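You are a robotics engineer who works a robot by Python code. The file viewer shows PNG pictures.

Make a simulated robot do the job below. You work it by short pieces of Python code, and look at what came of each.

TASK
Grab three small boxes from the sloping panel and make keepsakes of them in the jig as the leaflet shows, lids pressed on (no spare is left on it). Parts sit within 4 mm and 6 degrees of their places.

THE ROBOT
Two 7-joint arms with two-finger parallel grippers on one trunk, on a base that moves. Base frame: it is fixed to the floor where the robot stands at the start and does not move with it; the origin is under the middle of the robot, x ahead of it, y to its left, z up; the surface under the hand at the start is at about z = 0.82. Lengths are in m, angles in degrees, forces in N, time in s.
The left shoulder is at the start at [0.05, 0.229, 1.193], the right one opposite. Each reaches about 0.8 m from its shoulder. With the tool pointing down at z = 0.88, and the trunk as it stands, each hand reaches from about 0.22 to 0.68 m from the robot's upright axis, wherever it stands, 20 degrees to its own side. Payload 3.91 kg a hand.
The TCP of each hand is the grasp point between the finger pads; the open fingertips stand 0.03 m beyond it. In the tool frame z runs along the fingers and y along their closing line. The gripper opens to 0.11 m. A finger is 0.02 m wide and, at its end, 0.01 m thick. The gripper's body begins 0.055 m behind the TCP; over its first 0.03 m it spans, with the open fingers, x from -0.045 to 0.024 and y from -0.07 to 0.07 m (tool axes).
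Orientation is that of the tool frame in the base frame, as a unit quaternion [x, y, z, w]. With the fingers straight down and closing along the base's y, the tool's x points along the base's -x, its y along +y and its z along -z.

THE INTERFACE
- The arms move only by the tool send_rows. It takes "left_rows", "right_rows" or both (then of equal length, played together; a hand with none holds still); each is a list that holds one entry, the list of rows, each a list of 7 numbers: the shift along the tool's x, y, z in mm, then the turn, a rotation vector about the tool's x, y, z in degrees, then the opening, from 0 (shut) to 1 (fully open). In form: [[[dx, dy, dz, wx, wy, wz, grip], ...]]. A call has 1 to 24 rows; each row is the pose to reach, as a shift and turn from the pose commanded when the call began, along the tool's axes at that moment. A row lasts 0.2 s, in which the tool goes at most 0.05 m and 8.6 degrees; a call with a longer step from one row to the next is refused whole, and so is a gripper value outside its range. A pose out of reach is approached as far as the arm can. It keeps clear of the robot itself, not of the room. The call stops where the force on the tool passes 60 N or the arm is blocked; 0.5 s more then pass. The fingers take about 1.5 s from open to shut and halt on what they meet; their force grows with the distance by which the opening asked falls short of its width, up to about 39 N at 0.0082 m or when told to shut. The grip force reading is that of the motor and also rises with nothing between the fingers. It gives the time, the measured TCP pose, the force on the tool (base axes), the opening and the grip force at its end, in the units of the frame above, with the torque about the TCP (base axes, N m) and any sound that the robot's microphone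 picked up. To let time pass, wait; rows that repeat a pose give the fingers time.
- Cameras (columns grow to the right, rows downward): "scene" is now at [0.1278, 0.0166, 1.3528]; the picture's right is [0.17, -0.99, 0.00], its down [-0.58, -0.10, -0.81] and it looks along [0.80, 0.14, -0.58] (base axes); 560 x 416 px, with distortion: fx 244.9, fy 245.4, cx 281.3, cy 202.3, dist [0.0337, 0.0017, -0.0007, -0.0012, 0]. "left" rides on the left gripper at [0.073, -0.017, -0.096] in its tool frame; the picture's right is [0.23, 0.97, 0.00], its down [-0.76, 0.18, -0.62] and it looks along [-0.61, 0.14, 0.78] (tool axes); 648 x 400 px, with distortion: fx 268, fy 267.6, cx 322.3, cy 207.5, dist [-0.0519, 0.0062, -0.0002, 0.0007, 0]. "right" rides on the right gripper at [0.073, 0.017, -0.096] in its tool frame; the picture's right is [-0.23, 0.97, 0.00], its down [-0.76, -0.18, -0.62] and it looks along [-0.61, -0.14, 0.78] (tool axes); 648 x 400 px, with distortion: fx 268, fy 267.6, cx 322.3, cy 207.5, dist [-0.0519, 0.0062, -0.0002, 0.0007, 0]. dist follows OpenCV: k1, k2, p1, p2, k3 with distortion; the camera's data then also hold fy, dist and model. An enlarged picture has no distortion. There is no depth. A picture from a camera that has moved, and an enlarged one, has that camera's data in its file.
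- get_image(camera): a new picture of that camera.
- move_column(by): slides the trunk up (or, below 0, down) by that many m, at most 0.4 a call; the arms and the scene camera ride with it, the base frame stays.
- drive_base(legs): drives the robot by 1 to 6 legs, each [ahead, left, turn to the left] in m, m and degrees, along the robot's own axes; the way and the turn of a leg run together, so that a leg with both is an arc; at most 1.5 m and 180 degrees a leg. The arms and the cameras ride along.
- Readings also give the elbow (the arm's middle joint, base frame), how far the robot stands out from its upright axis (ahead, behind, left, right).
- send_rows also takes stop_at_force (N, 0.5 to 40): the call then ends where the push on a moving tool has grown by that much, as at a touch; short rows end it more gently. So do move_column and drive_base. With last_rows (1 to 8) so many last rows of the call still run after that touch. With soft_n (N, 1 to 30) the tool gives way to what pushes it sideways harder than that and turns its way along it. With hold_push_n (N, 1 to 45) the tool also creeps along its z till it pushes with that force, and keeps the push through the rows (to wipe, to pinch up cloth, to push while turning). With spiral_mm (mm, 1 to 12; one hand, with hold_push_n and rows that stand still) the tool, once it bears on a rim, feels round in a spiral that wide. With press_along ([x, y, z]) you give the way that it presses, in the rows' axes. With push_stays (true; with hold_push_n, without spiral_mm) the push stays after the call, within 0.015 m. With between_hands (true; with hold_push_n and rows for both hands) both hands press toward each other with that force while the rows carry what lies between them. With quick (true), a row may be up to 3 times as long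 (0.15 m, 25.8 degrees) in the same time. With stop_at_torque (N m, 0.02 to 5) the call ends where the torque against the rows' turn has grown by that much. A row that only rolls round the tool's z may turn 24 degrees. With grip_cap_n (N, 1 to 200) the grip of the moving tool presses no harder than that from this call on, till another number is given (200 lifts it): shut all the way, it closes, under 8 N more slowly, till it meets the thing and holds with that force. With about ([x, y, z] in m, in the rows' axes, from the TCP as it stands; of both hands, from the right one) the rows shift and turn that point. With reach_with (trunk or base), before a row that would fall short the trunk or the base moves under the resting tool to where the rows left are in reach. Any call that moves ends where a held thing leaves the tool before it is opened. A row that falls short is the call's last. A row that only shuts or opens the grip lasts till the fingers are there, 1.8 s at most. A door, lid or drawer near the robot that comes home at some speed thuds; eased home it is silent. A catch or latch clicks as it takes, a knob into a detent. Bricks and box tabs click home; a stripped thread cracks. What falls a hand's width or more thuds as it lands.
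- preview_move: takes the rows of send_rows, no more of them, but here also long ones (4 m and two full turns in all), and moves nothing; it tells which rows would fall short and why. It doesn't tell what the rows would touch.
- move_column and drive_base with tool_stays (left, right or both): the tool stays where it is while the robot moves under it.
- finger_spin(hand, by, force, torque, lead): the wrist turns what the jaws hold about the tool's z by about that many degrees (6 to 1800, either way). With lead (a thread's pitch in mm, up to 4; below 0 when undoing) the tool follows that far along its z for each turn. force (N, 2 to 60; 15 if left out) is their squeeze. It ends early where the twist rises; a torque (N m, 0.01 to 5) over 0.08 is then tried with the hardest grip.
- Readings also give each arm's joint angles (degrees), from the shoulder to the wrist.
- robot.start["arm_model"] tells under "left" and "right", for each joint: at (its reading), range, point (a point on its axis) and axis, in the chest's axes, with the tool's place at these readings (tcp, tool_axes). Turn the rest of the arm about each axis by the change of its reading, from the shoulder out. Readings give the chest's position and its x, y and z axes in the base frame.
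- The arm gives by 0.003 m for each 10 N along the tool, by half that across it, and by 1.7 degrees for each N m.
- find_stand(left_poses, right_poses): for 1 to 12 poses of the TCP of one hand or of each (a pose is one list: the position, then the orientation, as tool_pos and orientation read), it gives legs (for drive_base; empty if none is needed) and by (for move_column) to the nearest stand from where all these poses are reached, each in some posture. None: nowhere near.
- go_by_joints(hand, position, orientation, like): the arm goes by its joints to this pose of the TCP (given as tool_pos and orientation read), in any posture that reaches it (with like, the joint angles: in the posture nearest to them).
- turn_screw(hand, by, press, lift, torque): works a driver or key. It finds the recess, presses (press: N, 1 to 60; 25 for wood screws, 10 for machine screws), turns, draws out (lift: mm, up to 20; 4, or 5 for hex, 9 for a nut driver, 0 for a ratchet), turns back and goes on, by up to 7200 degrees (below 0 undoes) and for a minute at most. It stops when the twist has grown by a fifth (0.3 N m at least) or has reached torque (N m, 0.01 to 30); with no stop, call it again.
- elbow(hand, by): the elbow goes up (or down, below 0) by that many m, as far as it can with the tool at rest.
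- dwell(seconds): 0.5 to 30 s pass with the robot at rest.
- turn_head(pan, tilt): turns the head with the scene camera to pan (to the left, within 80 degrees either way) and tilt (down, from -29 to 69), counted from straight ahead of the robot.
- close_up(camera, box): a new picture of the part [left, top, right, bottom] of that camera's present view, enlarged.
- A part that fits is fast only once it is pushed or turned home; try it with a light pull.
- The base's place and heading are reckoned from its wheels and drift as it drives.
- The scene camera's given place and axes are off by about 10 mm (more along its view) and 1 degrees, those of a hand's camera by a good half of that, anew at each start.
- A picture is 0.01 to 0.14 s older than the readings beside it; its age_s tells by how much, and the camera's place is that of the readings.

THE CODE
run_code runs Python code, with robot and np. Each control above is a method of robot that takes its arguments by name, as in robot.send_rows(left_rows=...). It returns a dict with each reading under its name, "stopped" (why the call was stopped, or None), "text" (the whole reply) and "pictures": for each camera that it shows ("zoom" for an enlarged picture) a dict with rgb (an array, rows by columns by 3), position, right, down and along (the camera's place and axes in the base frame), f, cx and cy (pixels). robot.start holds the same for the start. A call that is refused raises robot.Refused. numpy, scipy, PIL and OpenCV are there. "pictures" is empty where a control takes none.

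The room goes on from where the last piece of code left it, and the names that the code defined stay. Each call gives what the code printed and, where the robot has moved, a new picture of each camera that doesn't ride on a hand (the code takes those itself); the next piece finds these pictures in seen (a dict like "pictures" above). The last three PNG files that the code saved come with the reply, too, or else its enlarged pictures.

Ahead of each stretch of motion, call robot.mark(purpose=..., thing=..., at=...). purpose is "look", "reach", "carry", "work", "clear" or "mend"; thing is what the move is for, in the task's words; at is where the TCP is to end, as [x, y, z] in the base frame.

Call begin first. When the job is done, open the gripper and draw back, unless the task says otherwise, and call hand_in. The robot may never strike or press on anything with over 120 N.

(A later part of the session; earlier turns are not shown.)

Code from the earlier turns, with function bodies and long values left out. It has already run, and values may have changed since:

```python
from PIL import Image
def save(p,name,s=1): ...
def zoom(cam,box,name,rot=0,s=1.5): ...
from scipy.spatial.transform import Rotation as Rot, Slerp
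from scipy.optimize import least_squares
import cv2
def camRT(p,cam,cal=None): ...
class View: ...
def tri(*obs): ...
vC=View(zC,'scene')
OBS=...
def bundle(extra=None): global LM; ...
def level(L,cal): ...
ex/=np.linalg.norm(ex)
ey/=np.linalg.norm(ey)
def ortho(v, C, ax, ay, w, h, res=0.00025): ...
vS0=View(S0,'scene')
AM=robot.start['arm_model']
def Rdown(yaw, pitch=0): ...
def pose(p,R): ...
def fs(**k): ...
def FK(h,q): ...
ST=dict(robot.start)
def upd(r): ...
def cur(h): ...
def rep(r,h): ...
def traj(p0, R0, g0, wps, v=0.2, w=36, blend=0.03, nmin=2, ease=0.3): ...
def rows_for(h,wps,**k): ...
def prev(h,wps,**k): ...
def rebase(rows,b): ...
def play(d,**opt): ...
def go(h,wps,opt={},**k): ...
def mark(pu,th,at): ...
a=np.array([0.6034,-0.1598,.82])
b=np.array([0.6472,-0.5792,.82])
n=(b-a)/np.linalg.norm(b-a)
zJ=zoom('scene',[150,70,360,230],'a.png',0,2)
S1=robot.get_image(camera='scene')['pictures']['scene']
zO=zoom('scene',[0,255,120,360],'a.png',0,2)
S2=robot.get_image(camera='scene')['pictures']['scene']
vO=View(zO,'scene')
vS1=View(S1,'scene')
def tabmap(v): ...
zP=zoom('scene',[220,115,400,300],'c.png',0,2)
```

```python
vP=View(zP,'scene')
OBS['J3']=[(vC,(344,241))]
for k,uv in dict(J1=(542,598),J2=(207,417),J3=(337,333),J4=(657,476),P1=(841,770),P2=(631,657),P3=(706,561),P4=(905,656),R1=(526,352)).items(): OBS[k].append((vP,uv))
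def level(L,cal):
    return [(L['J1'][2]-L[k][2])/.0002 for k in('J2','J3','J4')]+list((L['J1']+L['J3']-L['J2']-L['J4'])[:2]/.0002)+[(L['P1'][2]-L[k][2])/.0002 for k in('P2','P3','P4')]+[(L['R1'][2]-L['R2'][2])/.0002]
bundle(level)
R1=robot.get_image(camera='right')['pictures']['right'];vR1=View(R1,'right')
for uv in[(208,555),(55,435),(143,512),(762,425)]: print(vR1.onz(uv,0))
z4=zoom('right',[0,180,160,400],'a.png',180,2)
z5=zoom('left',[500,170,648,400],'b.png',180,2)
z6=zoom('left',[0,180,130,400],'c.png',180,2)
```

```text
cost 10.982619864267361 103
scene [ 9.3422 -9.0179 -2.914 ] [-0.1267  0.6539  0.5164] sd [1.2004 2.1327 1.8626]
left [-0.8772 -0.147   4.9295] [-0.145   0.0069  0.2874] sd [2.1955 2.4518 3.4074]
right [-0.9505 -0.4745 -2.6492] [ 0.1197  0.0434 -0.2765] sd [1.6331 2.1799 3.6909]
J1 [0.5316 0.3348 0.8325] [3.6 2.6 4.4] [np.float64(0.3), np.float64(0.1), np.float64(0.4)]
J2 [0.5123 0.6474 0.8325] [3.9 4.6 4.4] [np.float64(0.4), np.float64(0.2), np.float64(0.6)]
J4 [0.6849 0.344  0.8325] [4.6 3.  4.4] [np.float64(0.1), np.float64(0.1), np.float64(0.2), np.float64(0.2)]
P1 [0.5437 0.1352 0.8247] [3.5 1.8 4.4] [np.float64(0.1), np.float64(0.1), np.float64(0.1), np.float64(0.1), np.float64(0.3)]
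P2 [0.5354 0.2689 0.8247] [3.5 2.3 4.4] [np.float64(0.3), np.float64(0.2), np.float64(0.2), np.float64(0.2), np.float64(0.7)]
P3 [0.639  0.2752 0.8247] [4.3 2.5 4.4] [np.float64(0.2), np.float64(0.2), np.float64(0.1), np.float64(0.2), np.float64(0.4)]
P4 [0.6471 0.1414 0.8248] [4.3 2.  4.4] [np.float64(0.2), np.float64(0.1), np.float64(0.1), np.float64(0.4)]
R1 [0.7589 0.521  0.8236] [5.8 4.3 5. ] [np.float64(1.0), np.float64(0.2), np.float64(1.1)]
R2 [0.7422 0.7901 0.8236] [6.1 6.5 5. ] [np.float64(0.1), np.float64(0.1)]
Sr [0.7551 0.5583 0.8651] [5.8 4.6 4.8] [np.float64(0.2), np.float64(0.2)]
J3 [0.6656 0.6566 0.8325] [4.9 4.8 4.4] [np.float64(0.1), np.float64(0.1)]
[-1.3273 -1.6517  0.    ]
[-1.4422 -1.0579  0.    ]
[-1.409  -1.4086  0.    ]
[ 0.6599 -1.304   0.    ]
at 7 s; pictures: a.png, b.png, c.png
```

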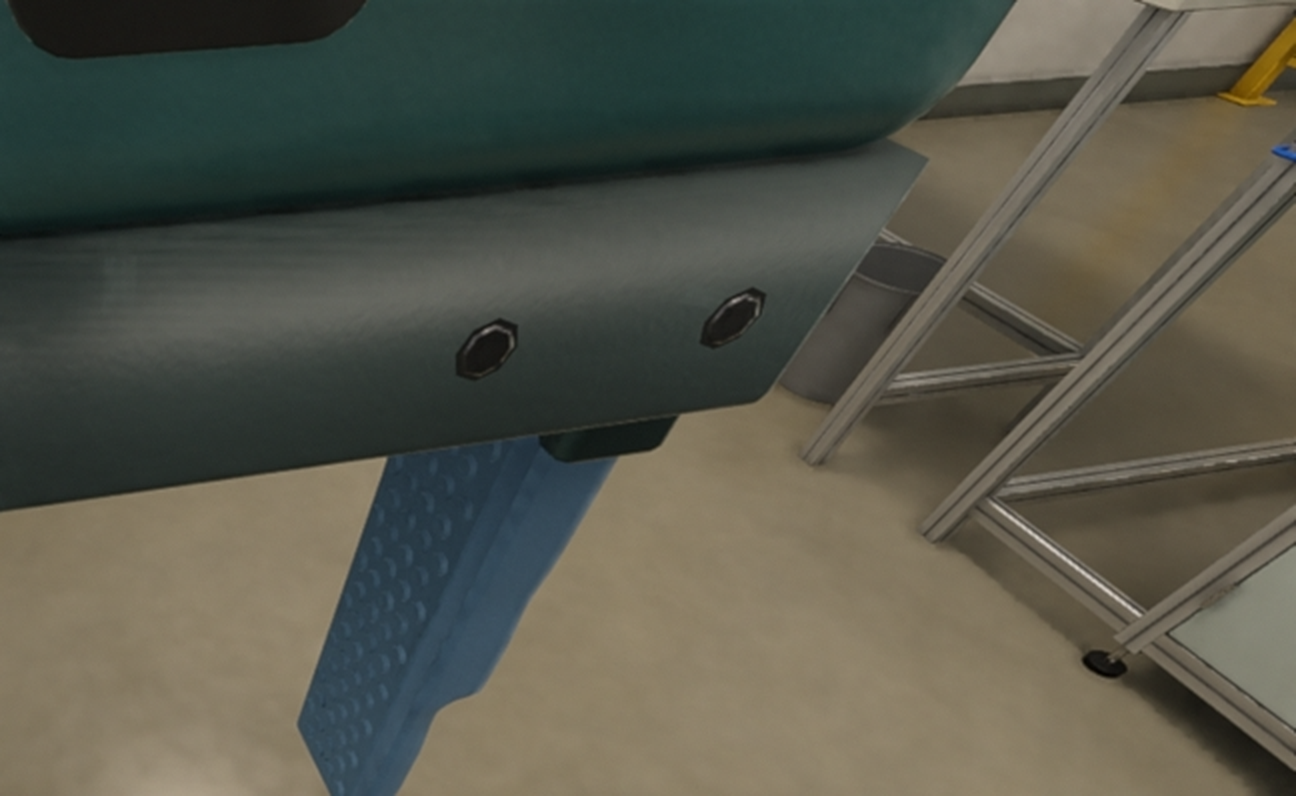

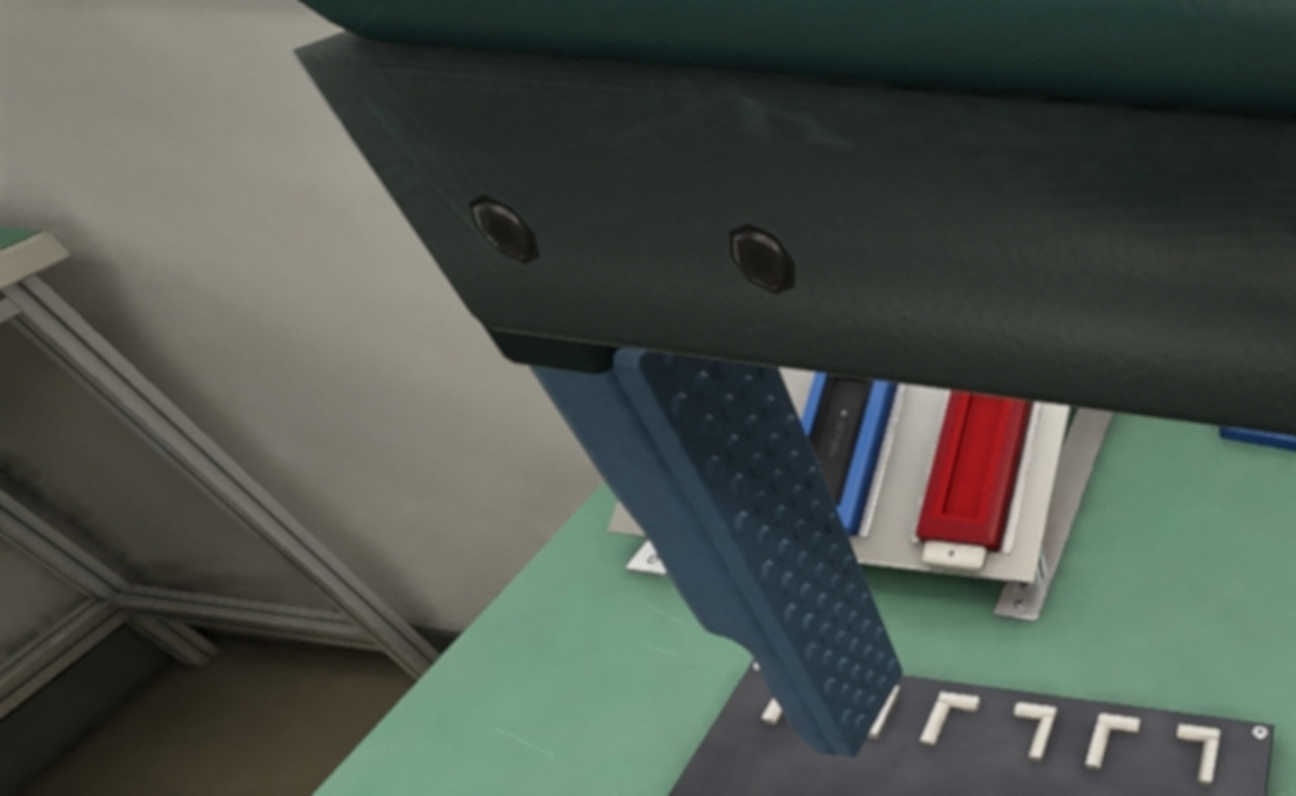

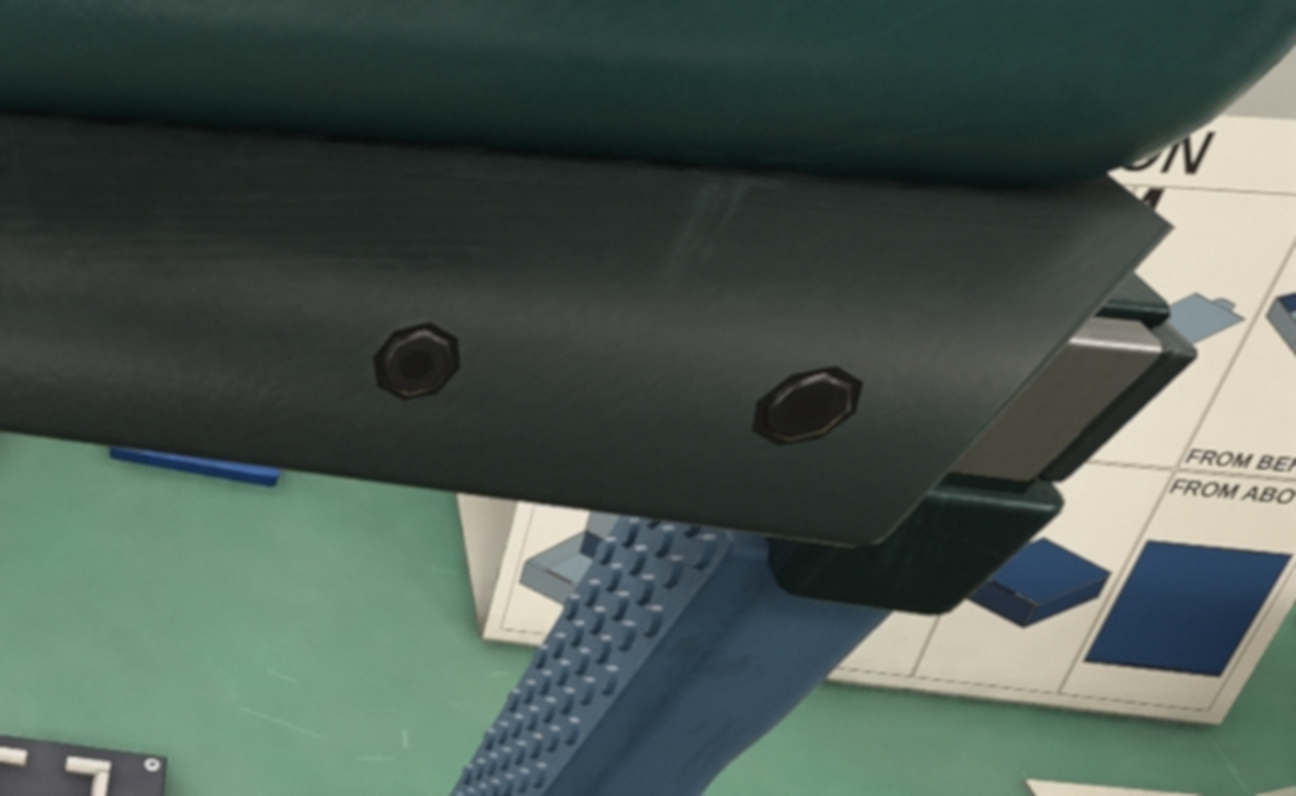

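```python
wp=[([.55,-.27,1.24],Rdown(-80),.78)]
prev('right',wp)
mark('look','cream lid',[.55,-.27,1.24])
r=go('right',wp)
mark('look','cream lid',[.83,-.27,1.24])
r=upd(robot.drive_base(legs=[[.28,0,0]]));print(r['text'])
R2=robot.get_image(camera='right')['pictures']['right'];save(R2,'r.png',2)
L2=robot.get_image(camera='left')['pictures']['left'];save(L2,'l.png',2)
```

```text
9 rows: every row is in reach
t 8.8 stopped: None | right [ 0.5508 -0.2705  1.2409] yaw -80.18 z [-0.0054 -0.0033 -1.    ] F [-0.4, 0.3, 0.0] T [0.01, 0.0, -0.02] w 0.0872 gf 0.0 q [121.0, 31.4, -101.9, 56.3, -70.5, 108.6, -74.5] elbow [0.288, -0.3755, 1.3294]
    ["right joints allow a turn about the tool's z of: [250.0, -100.0]"]
time_s: 11.1
left_tool_pos: [0.7532, 0.3435, 1.1509]
left_orientation: [-0.003, 1.0, 0.001, 0.0]
left_force: [0.8, -0.5, -0.2]
left_torque: [-0.01, 0.01, 0.01]
left_grip_width: 0.11
left_grasp_force: 0.0
left_joint angles: [-38.4, 130.5, 41.7, 89.8, 120.7, -86.3, 25.5]
left_elbow: [0.475, 0.4549, 1.3522]
right_tool_pos: [0.8356, -0.2673, 1.2406]
right_orientation: [0.643, 0.766, -0.001, 0.0]
right_force: [0.0, -0.8, -0.2]
right_torque: [0.05, 0.05, 0.0]
right_grip_width: 0.0872
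right_grasp_force: 0.1
right_joint angles: [120.9, 31.7, -101.8, 56.8, -70.6, 108.4, -74.3]
right_elbow: [0.5718, -0.3747, 1.3307]
trunk travel left (down, up): [-0.413, 0.09]
robot x, y, heading: [0.282, 0.0006, 0.2]
stands out: [0.611, 0.295, 0.529, 0.44]
chest position: [0.2827, -0.0009, 1.1935]
chest axes: [[1.0, 0.0043, -0.0007], [-0.0043, 1.0, 0.0], [0.0007, 0.0, 1.0]]
head pan, tilt: [42.0, 36.0]
at 11 s; pictures: scene, r.png, l.png
```

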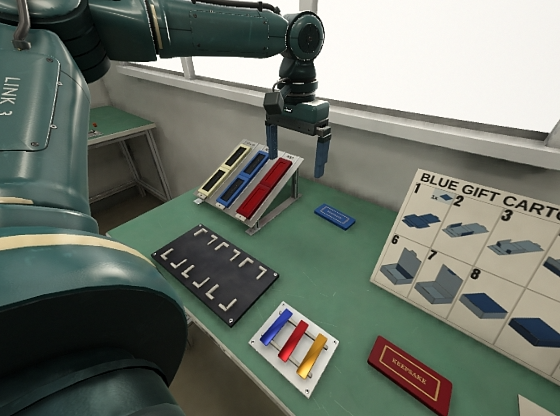

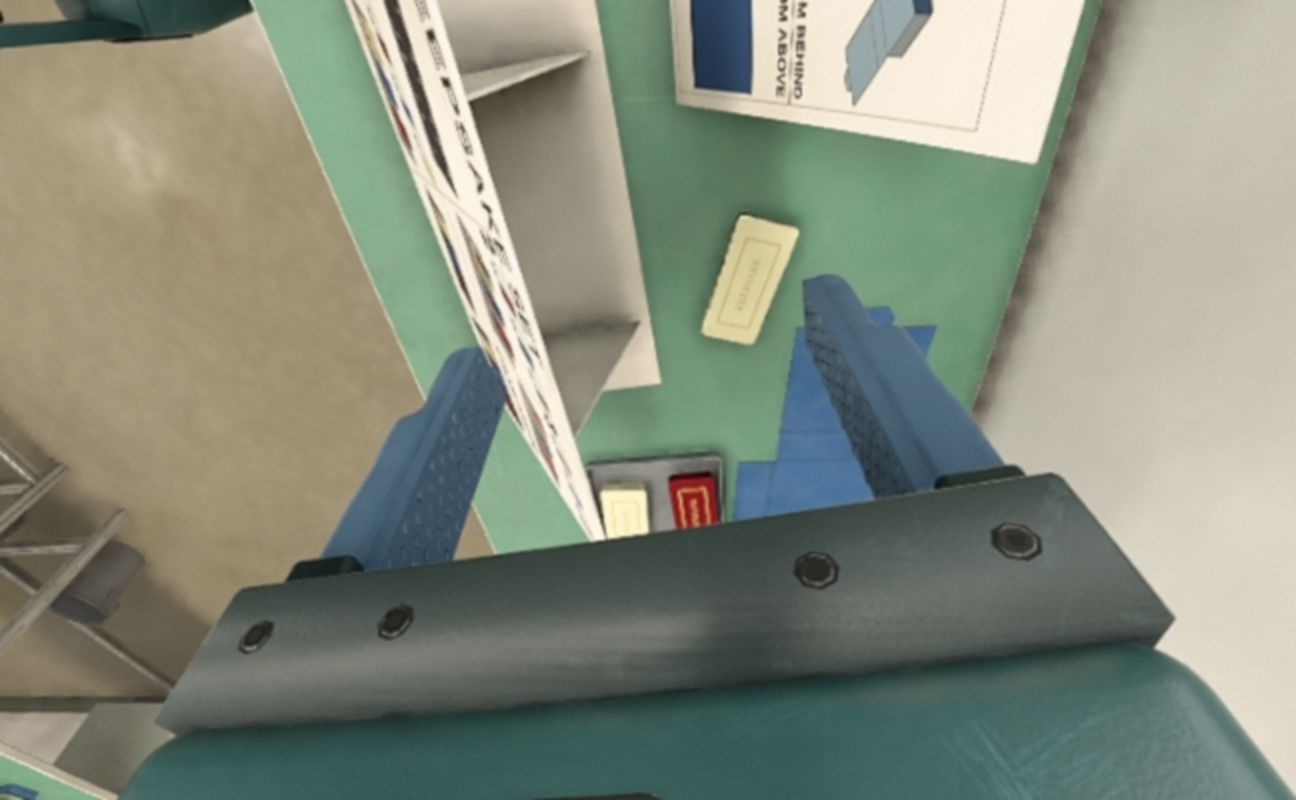

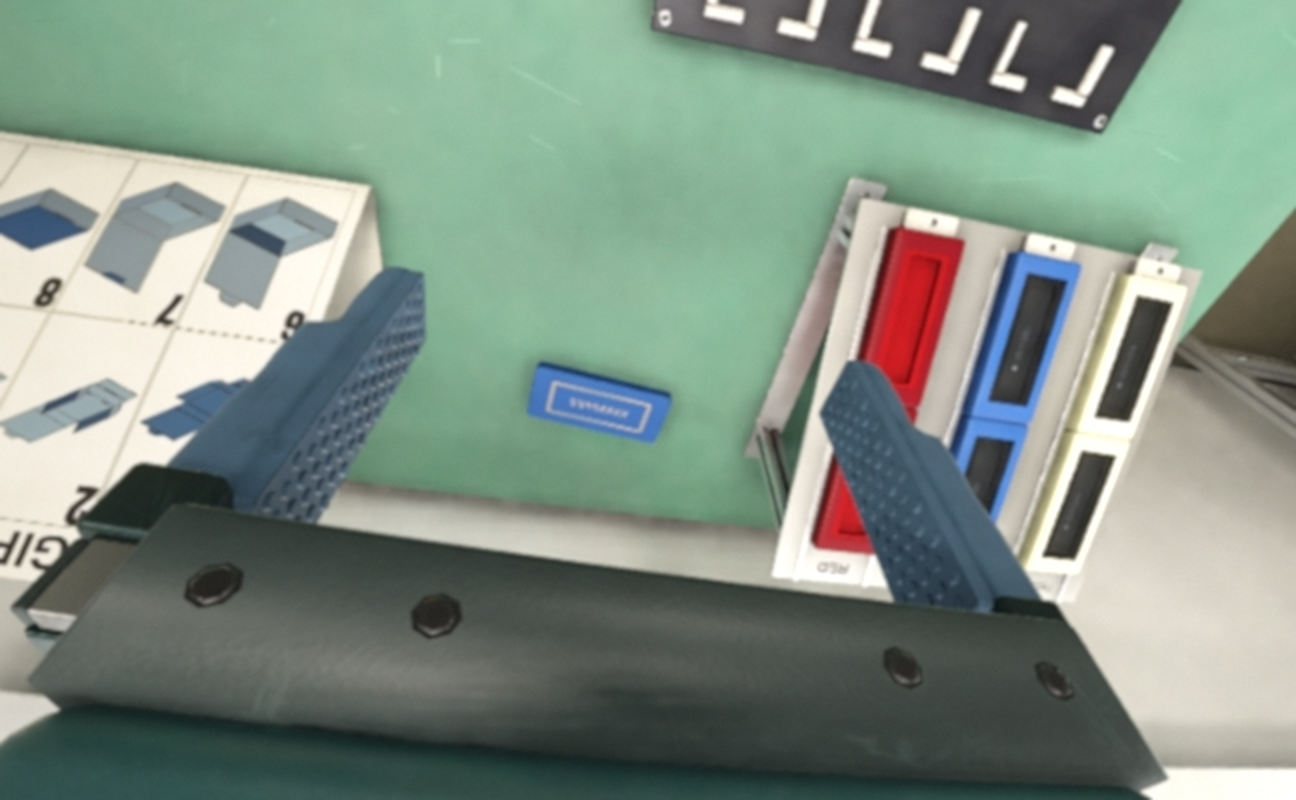

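```python
vR2=View(R2,'right');vL2=View(L2,'left')
zQ=zoom('right',[315,90,445,190],'a.png',0,2);vQ=View(zQ,'right')
zR=zoom('left',[370,80,610,310],'b.png',180,2);vR=View(zR,'left',2,180)
zS=zoom('scene',[185,135,315,240],'c.png',0,2);vS=View(zS,'scene')
for n_,uv,z in[('lid',(741,213),.833),('lid',(800,228),.833),('lid',(752,346),.833),('lid',(700,334),.833),('K base rear right',(661,383),.82),('K base rear',(597,2),.82),('carton leaflet front right',(677,104),.82),('carton leaflet top right',(1035,163),1.087),('K top',(603,536),1.083),('K top',(440,20),1.083),('tray',(722,455),.83),('tray',(588,465),.83),('wall',(975,410),.82)]:
    print(n_,vR2.onz(uv,z))
vJ=View(zJ,'scene')
print('K top right',tri((vJ,(773,97)),(vS0,(1104,315))), vJ.onplane((773,97),b,n),'front right',vJ.onz((901,545),.82),'top left',vJ.onplane((122,268),a,n))
```

```text
lid [ 0.9178 -0.3569  0.833 ]
lid [ 0.9746 -0.3734  0.833 ]
lid [ 0.9381 -0.5021  0.833 ]
lid [ 0.8811 -0.4844  0.833 ]
K base rear right [ 0.8371 -0.5558  0.82  ]
K base rear [ 0.7992 -0.19    0.82  ]
carton leaflet front right [ 0.8602 -0.2652  0.82  ]
carton leaflet top right [ 1.0081 -0.256   1.087 ]
K top [ 0.7901 -0.5077  1.083 ]
K top [ 0.7569 -0.1928  1.083 ]
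tray [ 0.9119 -0.6658  0.83  ]
tray [ 0.7374 -0.6752  0.83  ]
wall [ 1.2266 -0.6152  0.82  ]
K top right (array([ 0.8052, -0.5689,  1.0801]), [np.float64(0.4), np.float64(0.4)]) [ 0.7978 -0.5635  1.0826] front right [ 0.646  -0.5794  0.82  ] top left [ 0.7348 -0.1461  1.094 ]
at 11 s; pictures: a.png, b.png, c.png
```

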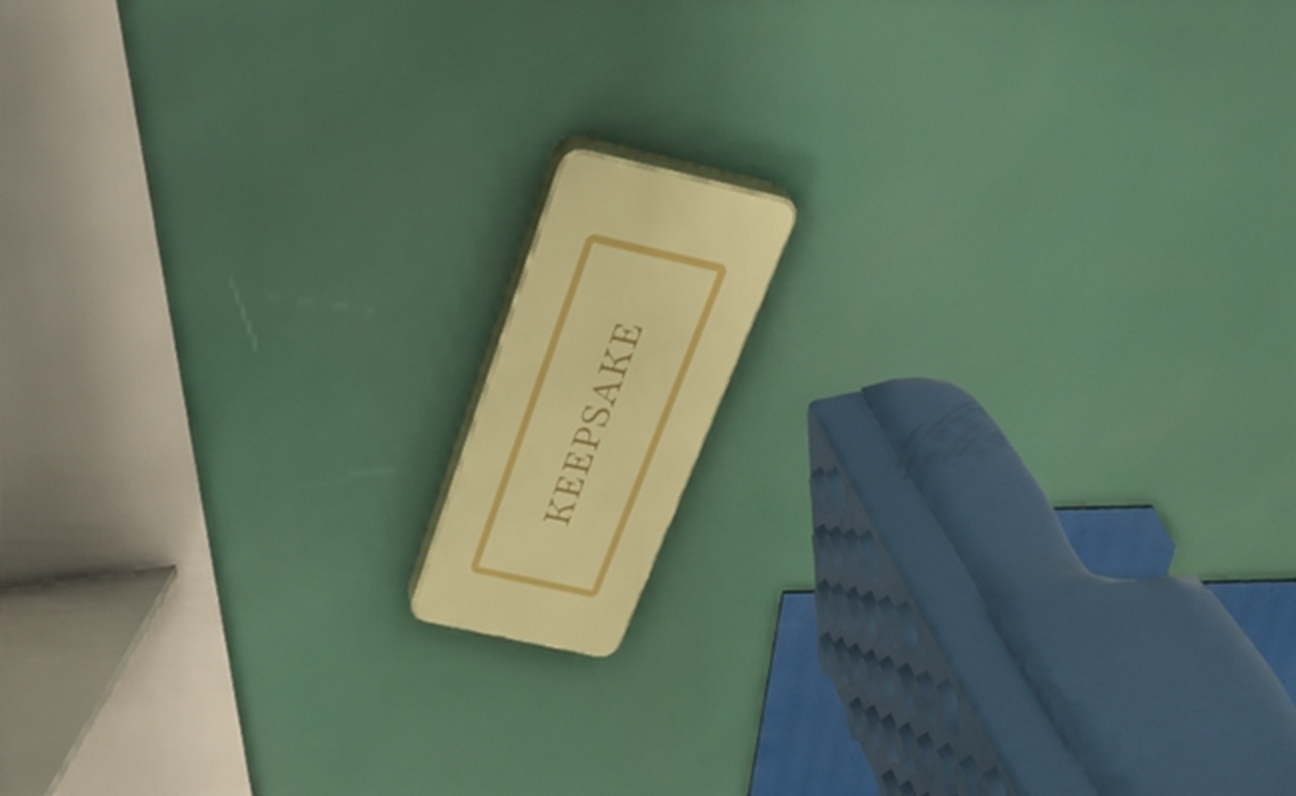

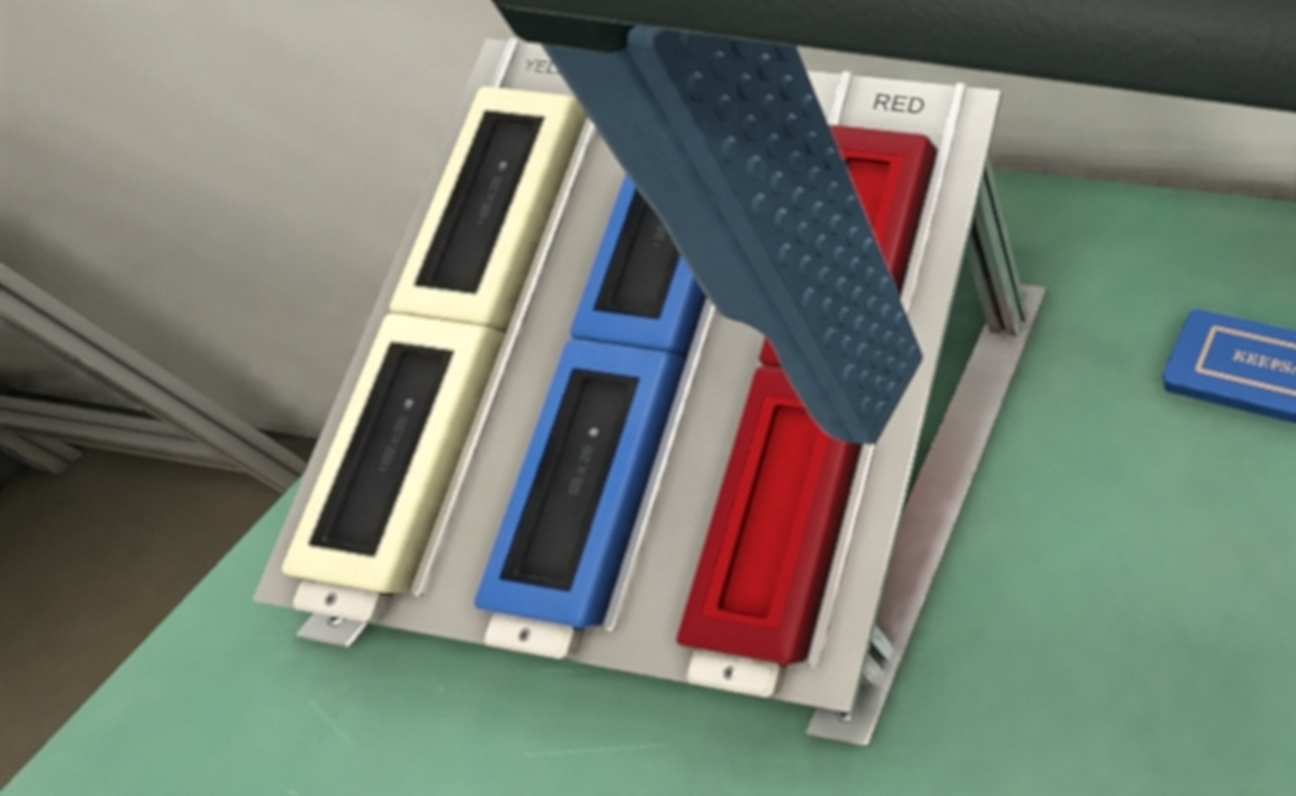

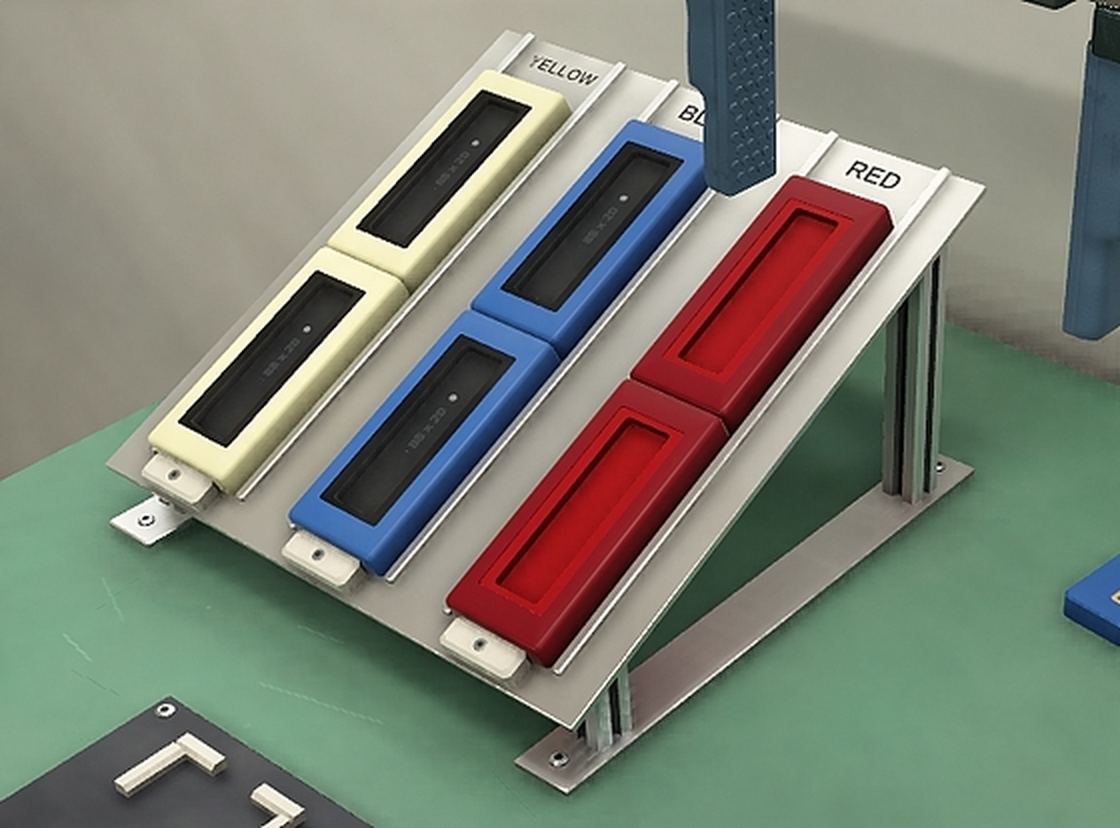

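```python
def drawarm(v,h,q,chest,name):
    im=cv2.resize(v.p['rgb'],None,fx=2,fy=2,interpolation=cv2.INTER_CUBIC)
    p,R,pts=FK(h,q);E=pts[3]+chest;W=pts[5]+chest;cp=camRT(v.p,'scene')[1]
    for A,B in((E,W),(W,p+chest)):
        n=np.cross(B-A,A-cp);n/=np.linalg.norm(n)
        for s in np.linspace(0,1,7):
            for r_,c in((0,(255,255,255)),(.03,(255,255,0)),(.04,(255,0,0)),(.05,(0,255,255)),(.06,(255,0,255))):
                for sg in(1,-1):
                    u=v.proj(A+s*(B-A)+sg*r_*n)[0];cv2.circle(im,(int(u[0]),int(u[1])),2,c,-1)
    Image.fromarray(im).save(name)
ch=np.array([0,0,1.1926])
drawarm(vS1,'right',[82.9, 67.5, -70.7, 93.7, -91.8, 102.8, -69.3],ch,'a.png')
drawarm(vS0,'right',AM['right']['at'],ch,'b.png')
z7=zoom('right',[0,0,160,60],'c.png',0,2);v7=View(z7,'right')
```

```text
at 11 s; pictures: a.png, b.png, c.png
```

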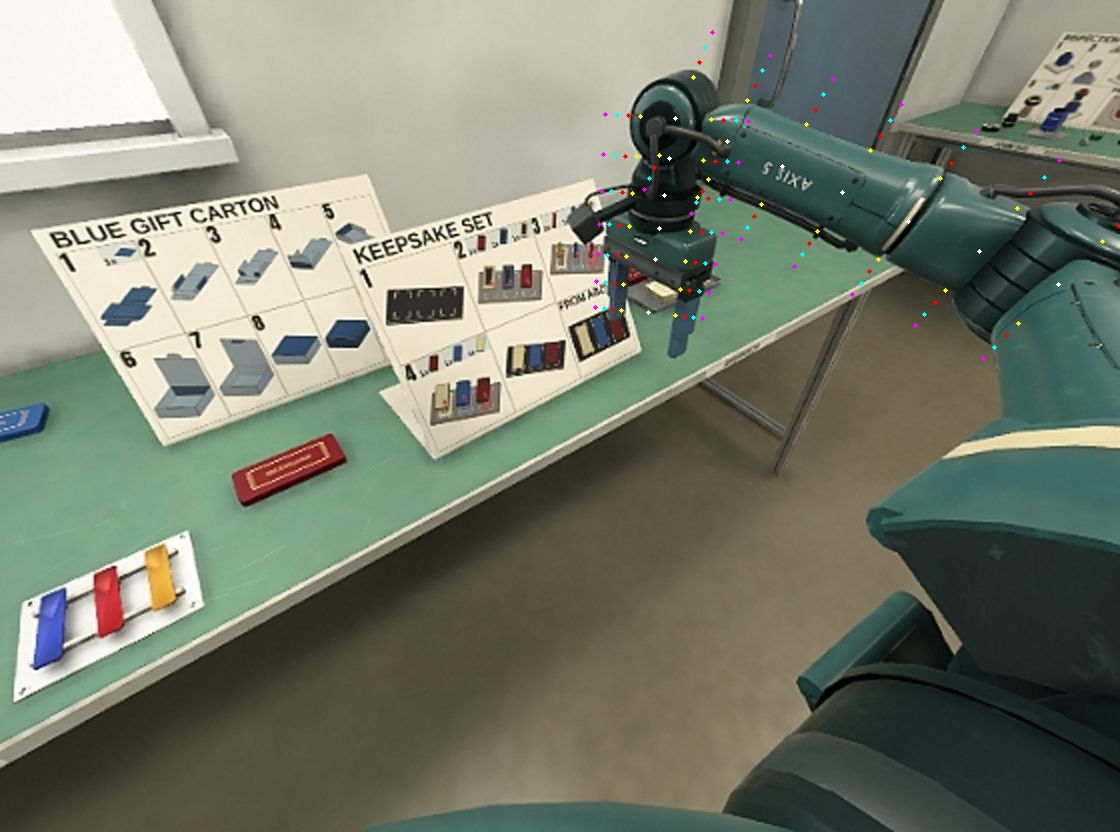

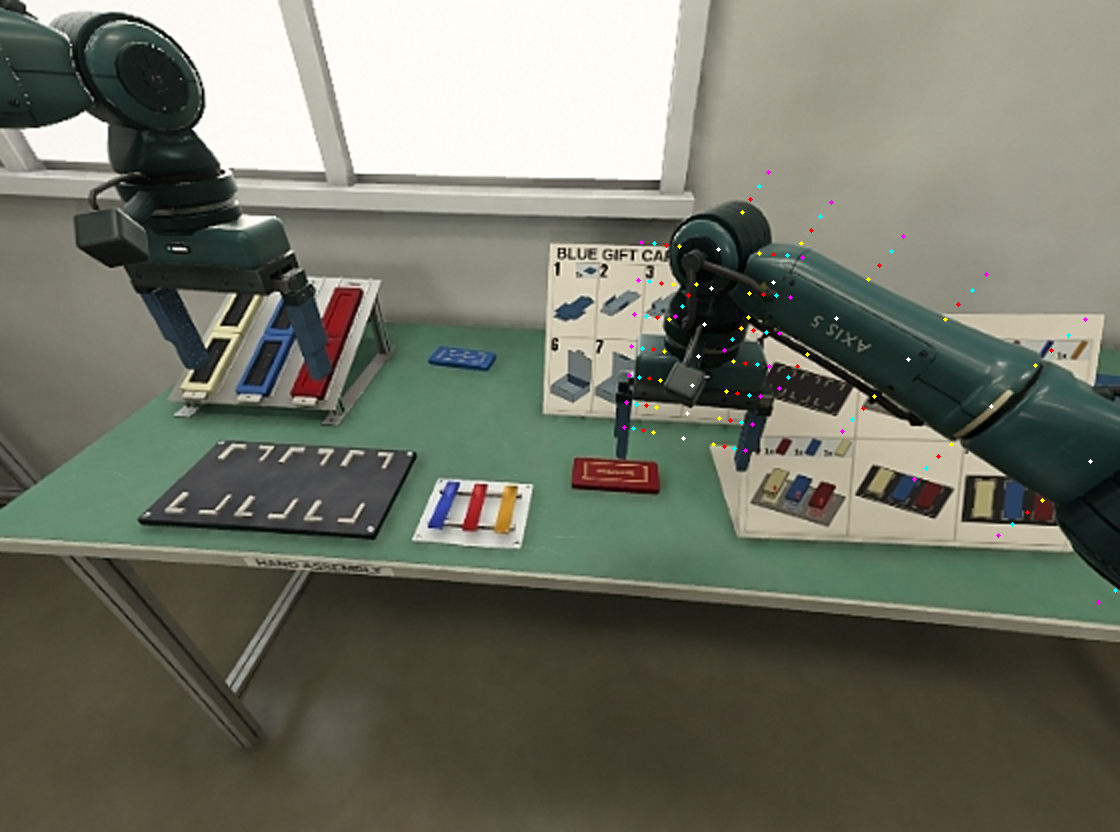

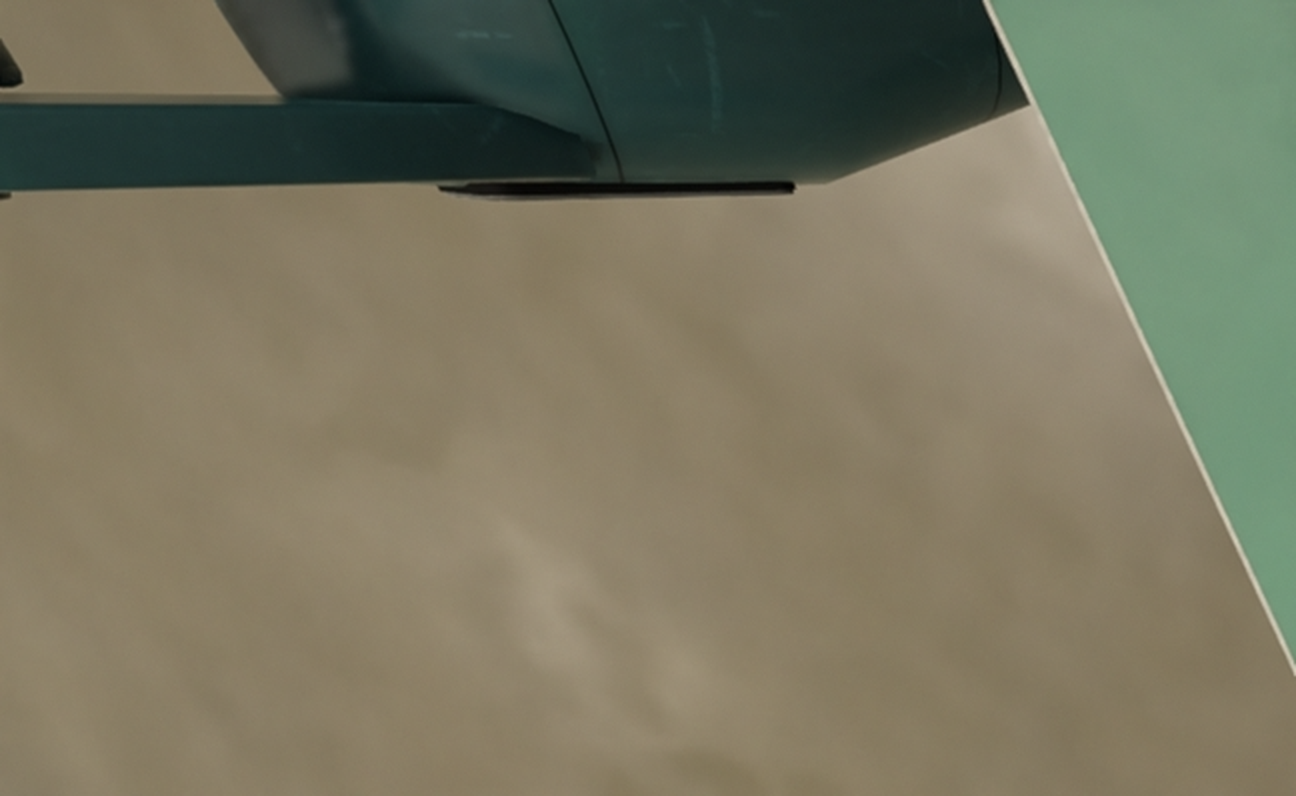

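```python
def chestT(bx,by,hd,cz): return Rot.from_euler('z',hd,degrees=True),np.array([bx,by,cz])
def IK(h,p,R,ch,q0,sw=None):
    Rc,tc=ch;pl=Rc.inv().apply(p-tc);Rl=(Rc.inv()*R).as_matrix();rg=np.array(AM[h]['range'])
    def f(q):
        P,M,pts=FK(h,q)
        r=list((P-pl)*1000)+list(Rot.from_matrix(Rl.T@M).as_rotvec(degrees=True)*3)
        if sw is not None: r.append((swivel(h,pts)-sw)*.1)
        return np.array(r+list((q-q0)*.002))
    s=least_squares(f,np.clip(q0,rg[:,0]+3.1,rg[:,1]-3.1),bounds=(rg[:,0]+3,rg[:,1]-3),max_nfev=40)
    P,M,pts=FK(h,s.x)
    return s.x,np.linalg.norm(s.fun[:6]),[Rc.apply(x)+tc for x in pts],swivel(h,pts)
def swivel(h,pts):
    S,E,W=pts[1],pts[3],pts[5];u=(W-S)/np.linalg.norm(W-S);dn=np.array([0,0,-1.]);dn-=u*(u@dn);dn/=np.linalg.norm(dn)
    out=np.cross(dn,u)*(1 if h=='right' else -1)
    return np.degrees(np.arctan2((E-S)@out,(E-S)@dn))
KA=np.array([.757,-.145,1.085]);KB=np.array([.803,-.568,1.085]);KC=np.array([.603,-.16,.82]);KD=np.array([.646,-.579,.82])
Kp=np.array([(KA*(1-s)+KB*s)*(1-t)+(KC*(1-s)+KD*s)*t for s in np.linspace(0,1,80) for t in np.linspace(0,1,15)])
def clear(pts):
    A=np.array([pts[i]*(1-s)+pts[j]*s for i,j in((1,3),(3,5)) for s in np.linspace(0,1,40)])
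    return np.sqrt(((A[:,None]-Kp[None])**2).sum(-1)).min()
for q in([82.9, 67.5, -70.7, 93.7, -91.8, 102.8, -69.3],ST['right_joint angles'],AM['right']['at']): print('swivel',swivel('right',FK('right',q)[2]))
pg=np.array([.928,-.429,.853])
for st in[(.33,-.05,30),(.33,-.15,20),(.34,-.2,0),(.34,-.2,15),(.34,-.2,30),(.35,-.35,15),(.35,-.35,30),(.36,-.5,15),(.36,-.5,30)]:
    q0=np.array(ST['right_joint angles'])
    for sw in(80,100,120,140):
        q,e,pts,s_=IK('right',pg,Rdown(-106),chestT(*st,1.28),q0,sw);q0=q
        print(st,round(s_),'err %.1f'%e,'clear %.3f'%clear(pts),q.round(0),pts[3].round(2))
```

```text
swivel 79.1162350805559
swivel 98.00751054087908
swivel 71.02330168259253
(0.33, -0.05, 30) 100 err 0.4 clear 0.027 [ 10.  73. -32.  63. -96.  63. -63.] [ 0.66 -0.46  1.18]
(0.33, -0.05, 30) 100 err 0.0 clear 0.027 [  9.  73. -32.  63. -97.  63. -63.] [ 0.66 -0.46  1.18]
(0.33, -0.05, 30) 120 err 0.0 clear 0.050 [ 44.  78. -83.  63. -79.  52. -63.] [ 0.69 -0.45  1.22]
(0.33, -0.05, 30) 140 err 0.0 clear 0.070 [  85.   74. -140.   63.  -59.   43.  -69.] [ 0.72 -0.43  1.26]
(0.33, -0.15, 20) 80 err 0.0 clear 0.006 [  39.   54.  -51.   65. -113.   73.  -49.] [ 0.66 -0.53  1.14]
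(0.33, -0.15, 20) 100 err 0.0 clear 0.030 [ 56.  58. -83.  65. -97.  63. -46.] [ 0.68 -0.53  1.18]
(0.33, -0.15, 20) 120 err 0.0 clear 0.054 [  76.   57. -116.   65.  -80.   52.  -47.] [ 0.71 -0.52  1.23]
(0.33, -0.15, 20) 140 err 0.0 clear 0.073 [  89.   50. -144.   65.  -60.   42.  -52.] [ 0.73 -0.49  1.26]
(0.34, -0.2, 0) 80 err 0.0 clear 0.009 [  63.   19.  -79.   39. -108.   71.  -53.] [ 0.66 -0.51  1.15]
(0.34, -0.2, 0) 100 err 0.0 clear 0.023 [  70.   19. -101.   39.  -89.   64.  -52.] [ 0.67 -0.51  1.17]
(0.34, -0.2, 0) 120 err 0.0 clear 0.037 [  76.   17. -121.   39.  -70.   58.  -53.] [ 0.68 -0.5   1.2 ]
(0.34, -0.2, 0) 140 err 0.0 clear 0.047 [  81.   12. -142.   39.  -48.   52.  -58.] [ 0.69 -0.48  1.22]
(0.34, -0.2, 15) 80 err 0.0 clear 0.007 [  49.   45.  -65.   65. -113.   73.  -42.] [ 0.68 -0.56  1.14]
(0.34, -0.2, 15) 100 err 0.0 clear 0.033 [ 64.  47. -93.  65. -97.  63. -39.] [ 0.7  -0.56  1.18]
(0.34, -0.2, 15) 120 err 0.0 clear 0.056 [  79.   44. -120.   65.  -80.   52.  -40.] [ 0.72 -0.55  1.22]
(0.34, -0.2, 15) 140 err 0.0 clear 0.075 [  89.   37. -144.   65.  -60.   42.  -45.] [ 0.74 -0.52  1.26]
(0.34, -0.2, 30) 92 err 0.3 clear 0.024 [  25.   67.  -47.   80. -109.   68.  -37.] [ 0.7  -0.58  1.16]
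(0.34, -0.2, 30) 100 err 0.0 clear 0.037 [  37.   70.  -64.   80. -103.   62.  -35.] [ 0.71 -0.58  1.19]
(0.34, -0.2, 30) 120 err 0.0 clear 0.067 [  74.   70. -115.   80.  -88.   50.  -34.] [ 0.74 -0.56  1.24]
(0.34, -0.2, 30) 135 err 0.0 clear 0.084 [  93.   64. -144.   80.  -75.   40.  -36.] [ 0.76 -0.54  1.27]
(0.35, -0.35, 15) 80 err 0.0 clear 0.015 [  58.   30.  -79.   62. -112.   73.  -26.] [ 0.72 -0.63  1.14]
(0.35, -0.35, 15) 100 err 0.0 clear 0.044 [  70.   30. -102.   62.  -96.   63.  -23.] [ 0.74 -0.62  1.18]
(0.35, -0.35, 15) 120 err 0.0 clear 0.067 [  81.   26. -124.   62.  -79.   53.  -24.] [ 0.76 -0.6   1.22]
(0.35, -0.35, 15) 140 err 0.0 clear 0.081 [  88.   19. -144.   62.  -59.   43.  -29.] [ 0.77 -0.57  1.26]
(0.35, -0.35, 30) 80 err 0.0 clear 0.018 [  41.   52.  -60.   80. -117.   75.  -19.] [ 0.75 -0.65  1.13]
(0.35, -0.35, 30) 100 err 0.0 clear 0.056 [  62.   55.  -92.   80. -103.   62.  -15.] [ 0.78 -0.65  1.19]
(0.35, -0.35, 30) 120 err 0.0 clear 0.086 [  81.   51. -124.   80.  -89.   49.  -13.] [ 0.8  -0.62  1.24]
(0.35, -0.35, 30) 136 err 0.0 clear 0.100 [  92.   44. -144.   80.  -75.   39.  -15.] [ 0.81 -0.58  1.27]
(0.36, -0.5, 15) 80 err 0.0 clear 0.024 [  64.    4.  -87.   39. -108.   71.  -22.] [ 0.74 -0.64  1.15]
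(0.36, -0.5, 15) 100 err 0.0 clear 0.041 [  71.    4. -106.   39.  -89.   64.  -21.] [ 0.75 -0.63  1.17]
(0.36, -0.5, 15) 120 err 0.0 clear 0.054 [  77.    1. -125.   39.  -70.   58.  -22.] [ 0.75 -0.62  1.2 ]
(0.36, -0.5, 15) 140 err 0.0 clear 0.062 [  81.   -4. -144.   39.  -48.   52.  -27.] [ 0.75 -0.6   1.22]
(0.36, -0.5, 30) 80 err 0.0 clear 0.047 [  58.   31.  -79.   66. -113.   73.   -9.] [ 0.79 -0.68  1.14]
(0.36, -0.5, 30) 100 err 0.0 clear 0.070 [  70.   31. -102.   66.  -98.   63.   -5.] [ 0.81 -0.67  1.18]
(0.36, -0.5, 30) 120 err 0.0 clear 0.090 [  81.   27. -125.   66.  -81.   52.   -6.] [ 0.82 -0.64  1.23]
(0.36, -0.5, 30) 139 err 0.0 clear 0.100 [  89.   20. -144.   66.  -61.   42.  -10.] [ 0.82 -0.61  1.26]
at 11 s; pictures: none, as the robot has not moved
```

```python
for st in[(.335,-.45,45),(.335,-.55,45),(.34,-.62,45),(.33,-.5,60),(.34,-.6,55),(.34,-.6,65)]:
    q0=np.array(ST['right_joint angles'])
    for sw in(70,85,100,120):
        q,e,pts,s_=IK('right',pg,Rdown(-106),chestT(*st,1.28),q0,sw);q0=q
        print(st,round(s_),'err %.1f'%e,'clear %.3f'%clear(pts),q.round(0),pts[3].round(2))
zT=zoom('scene',[140,215,290,335],'a.png',0,2);vT=View(zT,'scene')
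zU=zoom('left',[250,165,350,235],'b.png',180,2);vU=View(zU,'left',2,180)
zV=zoom('left',[310,0,600,110],'c.png',180,2);vV=View(zV,'left',2,180)
```

```text
(0.335, -0.45, 45) 71 err 0.0 clear 0.030 [  24.   52.  -36.   83. -123.   80.  -14.] [ 0.77 -0.68  1.1 ]
(0.335, -0.45, 45) 85 err 0.0 clear 0.048 [  36.   59.  -57.   83. -114.   72.   -9.] [ 0.79 -0.68  1.14]
(0.335, -0.45, 45) 100 err 0.0 clear 0.072 [  55.   62.  -85.   83. -104.   62.   -5.] [ 0.81 -0.67  1.19]
(0.335, -0.45, 45) 120 err 0.0 clear 0.099 [  80.   59. -122.   83.  -90.   49.   -3.] [ 0.83 -0.64  1.24]
(0.335, -0.55, 45) 70 err 0.0 clear 0.047 [  43.   41.  -55.   70. -121.   79.   -8.] [ 0.79 -0.69  1.11]
(0.335, -0.55, 45) 85 err 0.0 clear 0.061 [  54.   45.  -75.   70. -110.   71.   -4.] [ 0.81 -0.69  1.15]
(0.335, -0.55, 45) 100 err 0.0 clear 0.078 [ 66.  46. -96.  70. -99.  63.  -2.] [ 0.83 -0.68  1.18]
(0.335, -0.55, 45) 120 err 0.0 clear 0.097 [  80.   42. -122.   70.  -83.   51.   -2.] [ 0.84 -0.65  1.23]
(0.34, -0.62, 45) 70 err 0.0 clear 0.049 [  53.   31.  -64.   56. -119.   77.   -7.] [ 0.8  -0.69  1.12]
(0.34, -0.62, 45) 85 err 0.0 clear 0.062 [  61.   33.  -81.   56. -107.   70.   -4.] [ 0.81 -0.69  1.15]
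(0.34, -0.62, 45) 100 err 0.0 clear 0.074 [ 69.  33. -99.  56. -94.  63.  -3.] [ 0.82 -0.68  1.18]
(0.34, -0.62, 45) 120 err 0.0 clear 0.088 [  79.   30. -122.   56.  -76.   54.   -4.] [ 0.83 -0.65  1.22]
(0.33, -0.5, 60) 88 err 0.4 clear 0.063 [   6.   67.  -28.   88. -114.   70.   -4.] [ 0.81 -0.68  1.15]
(0.33, -0.5, 60) 85 err 0.0 clear 0.058 [   4.   65.  -23.   88. -116.   72.   -5.] [ 0.81 -0.69  1.14]
(0.33, -0.5, 60) 100 err 0.0 clear 0.081 [  21.   73.  -51.   88. -107.   62.   -1.] [ 0.83 -0.67  1.19]
(0.33, -0.5, 60) 120 err 0.0 clear 0.107 [  73.   75. -115.   88.  -94.   48.    2.] [ 0.85 -0.64  1.24]
(0.34, -0.6, 55) 70 err 0.0 clear 0.062 [  36.   47.  -46.   74. -122.   79.   -3.] [ 0.82 -0.7   1.11]
(0.34, -0.6, 55) 85 err 0.0 clear 0.076 [  47.   52.  -67.   74. -111.   71.    1.] [ 0.84 -0.7   1.15]
(0.34, -0.6, 55) 100 err 0.0 clear 0.090 [  61.   54.  -91.   74. -100.   63.    4.] [ 0.85 -0.68  1.18]
(0.34, -0.6, 55) 120 err 0.0 clear 0.107 [  80.   50. -122.   74.  -85.   50.    4.] [ 0.86 -0.65  1.23]
(0.34, -0.6, 65) 86 err 0.3 clear 0.081 [  24.   63.  -44.   83. -113.   71.    3.] [ 0.85 -0.7   1.15]
(0.34, -0.6, 65) 85 err 0.0 clear 0.080 [  23.   63.  -42.   83. -114.   72.    2.] [ 0.84 -0.7   1.14]
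(0.34, -0.6, 65) 100 err 0.0 clear 0.097 [  42.   68.  -71.   83. -104.   62.    6.] [ 0.86 -0.69  1.19]
(0.34, -0.6, 65) 120 err 0.0 clear 0.115 [  77.   67. -118.   83.  -90.   49.    8.] [ 0.88 -0.65  1.24]
at 11 s; pictures: a.png, b.png, c.png
```

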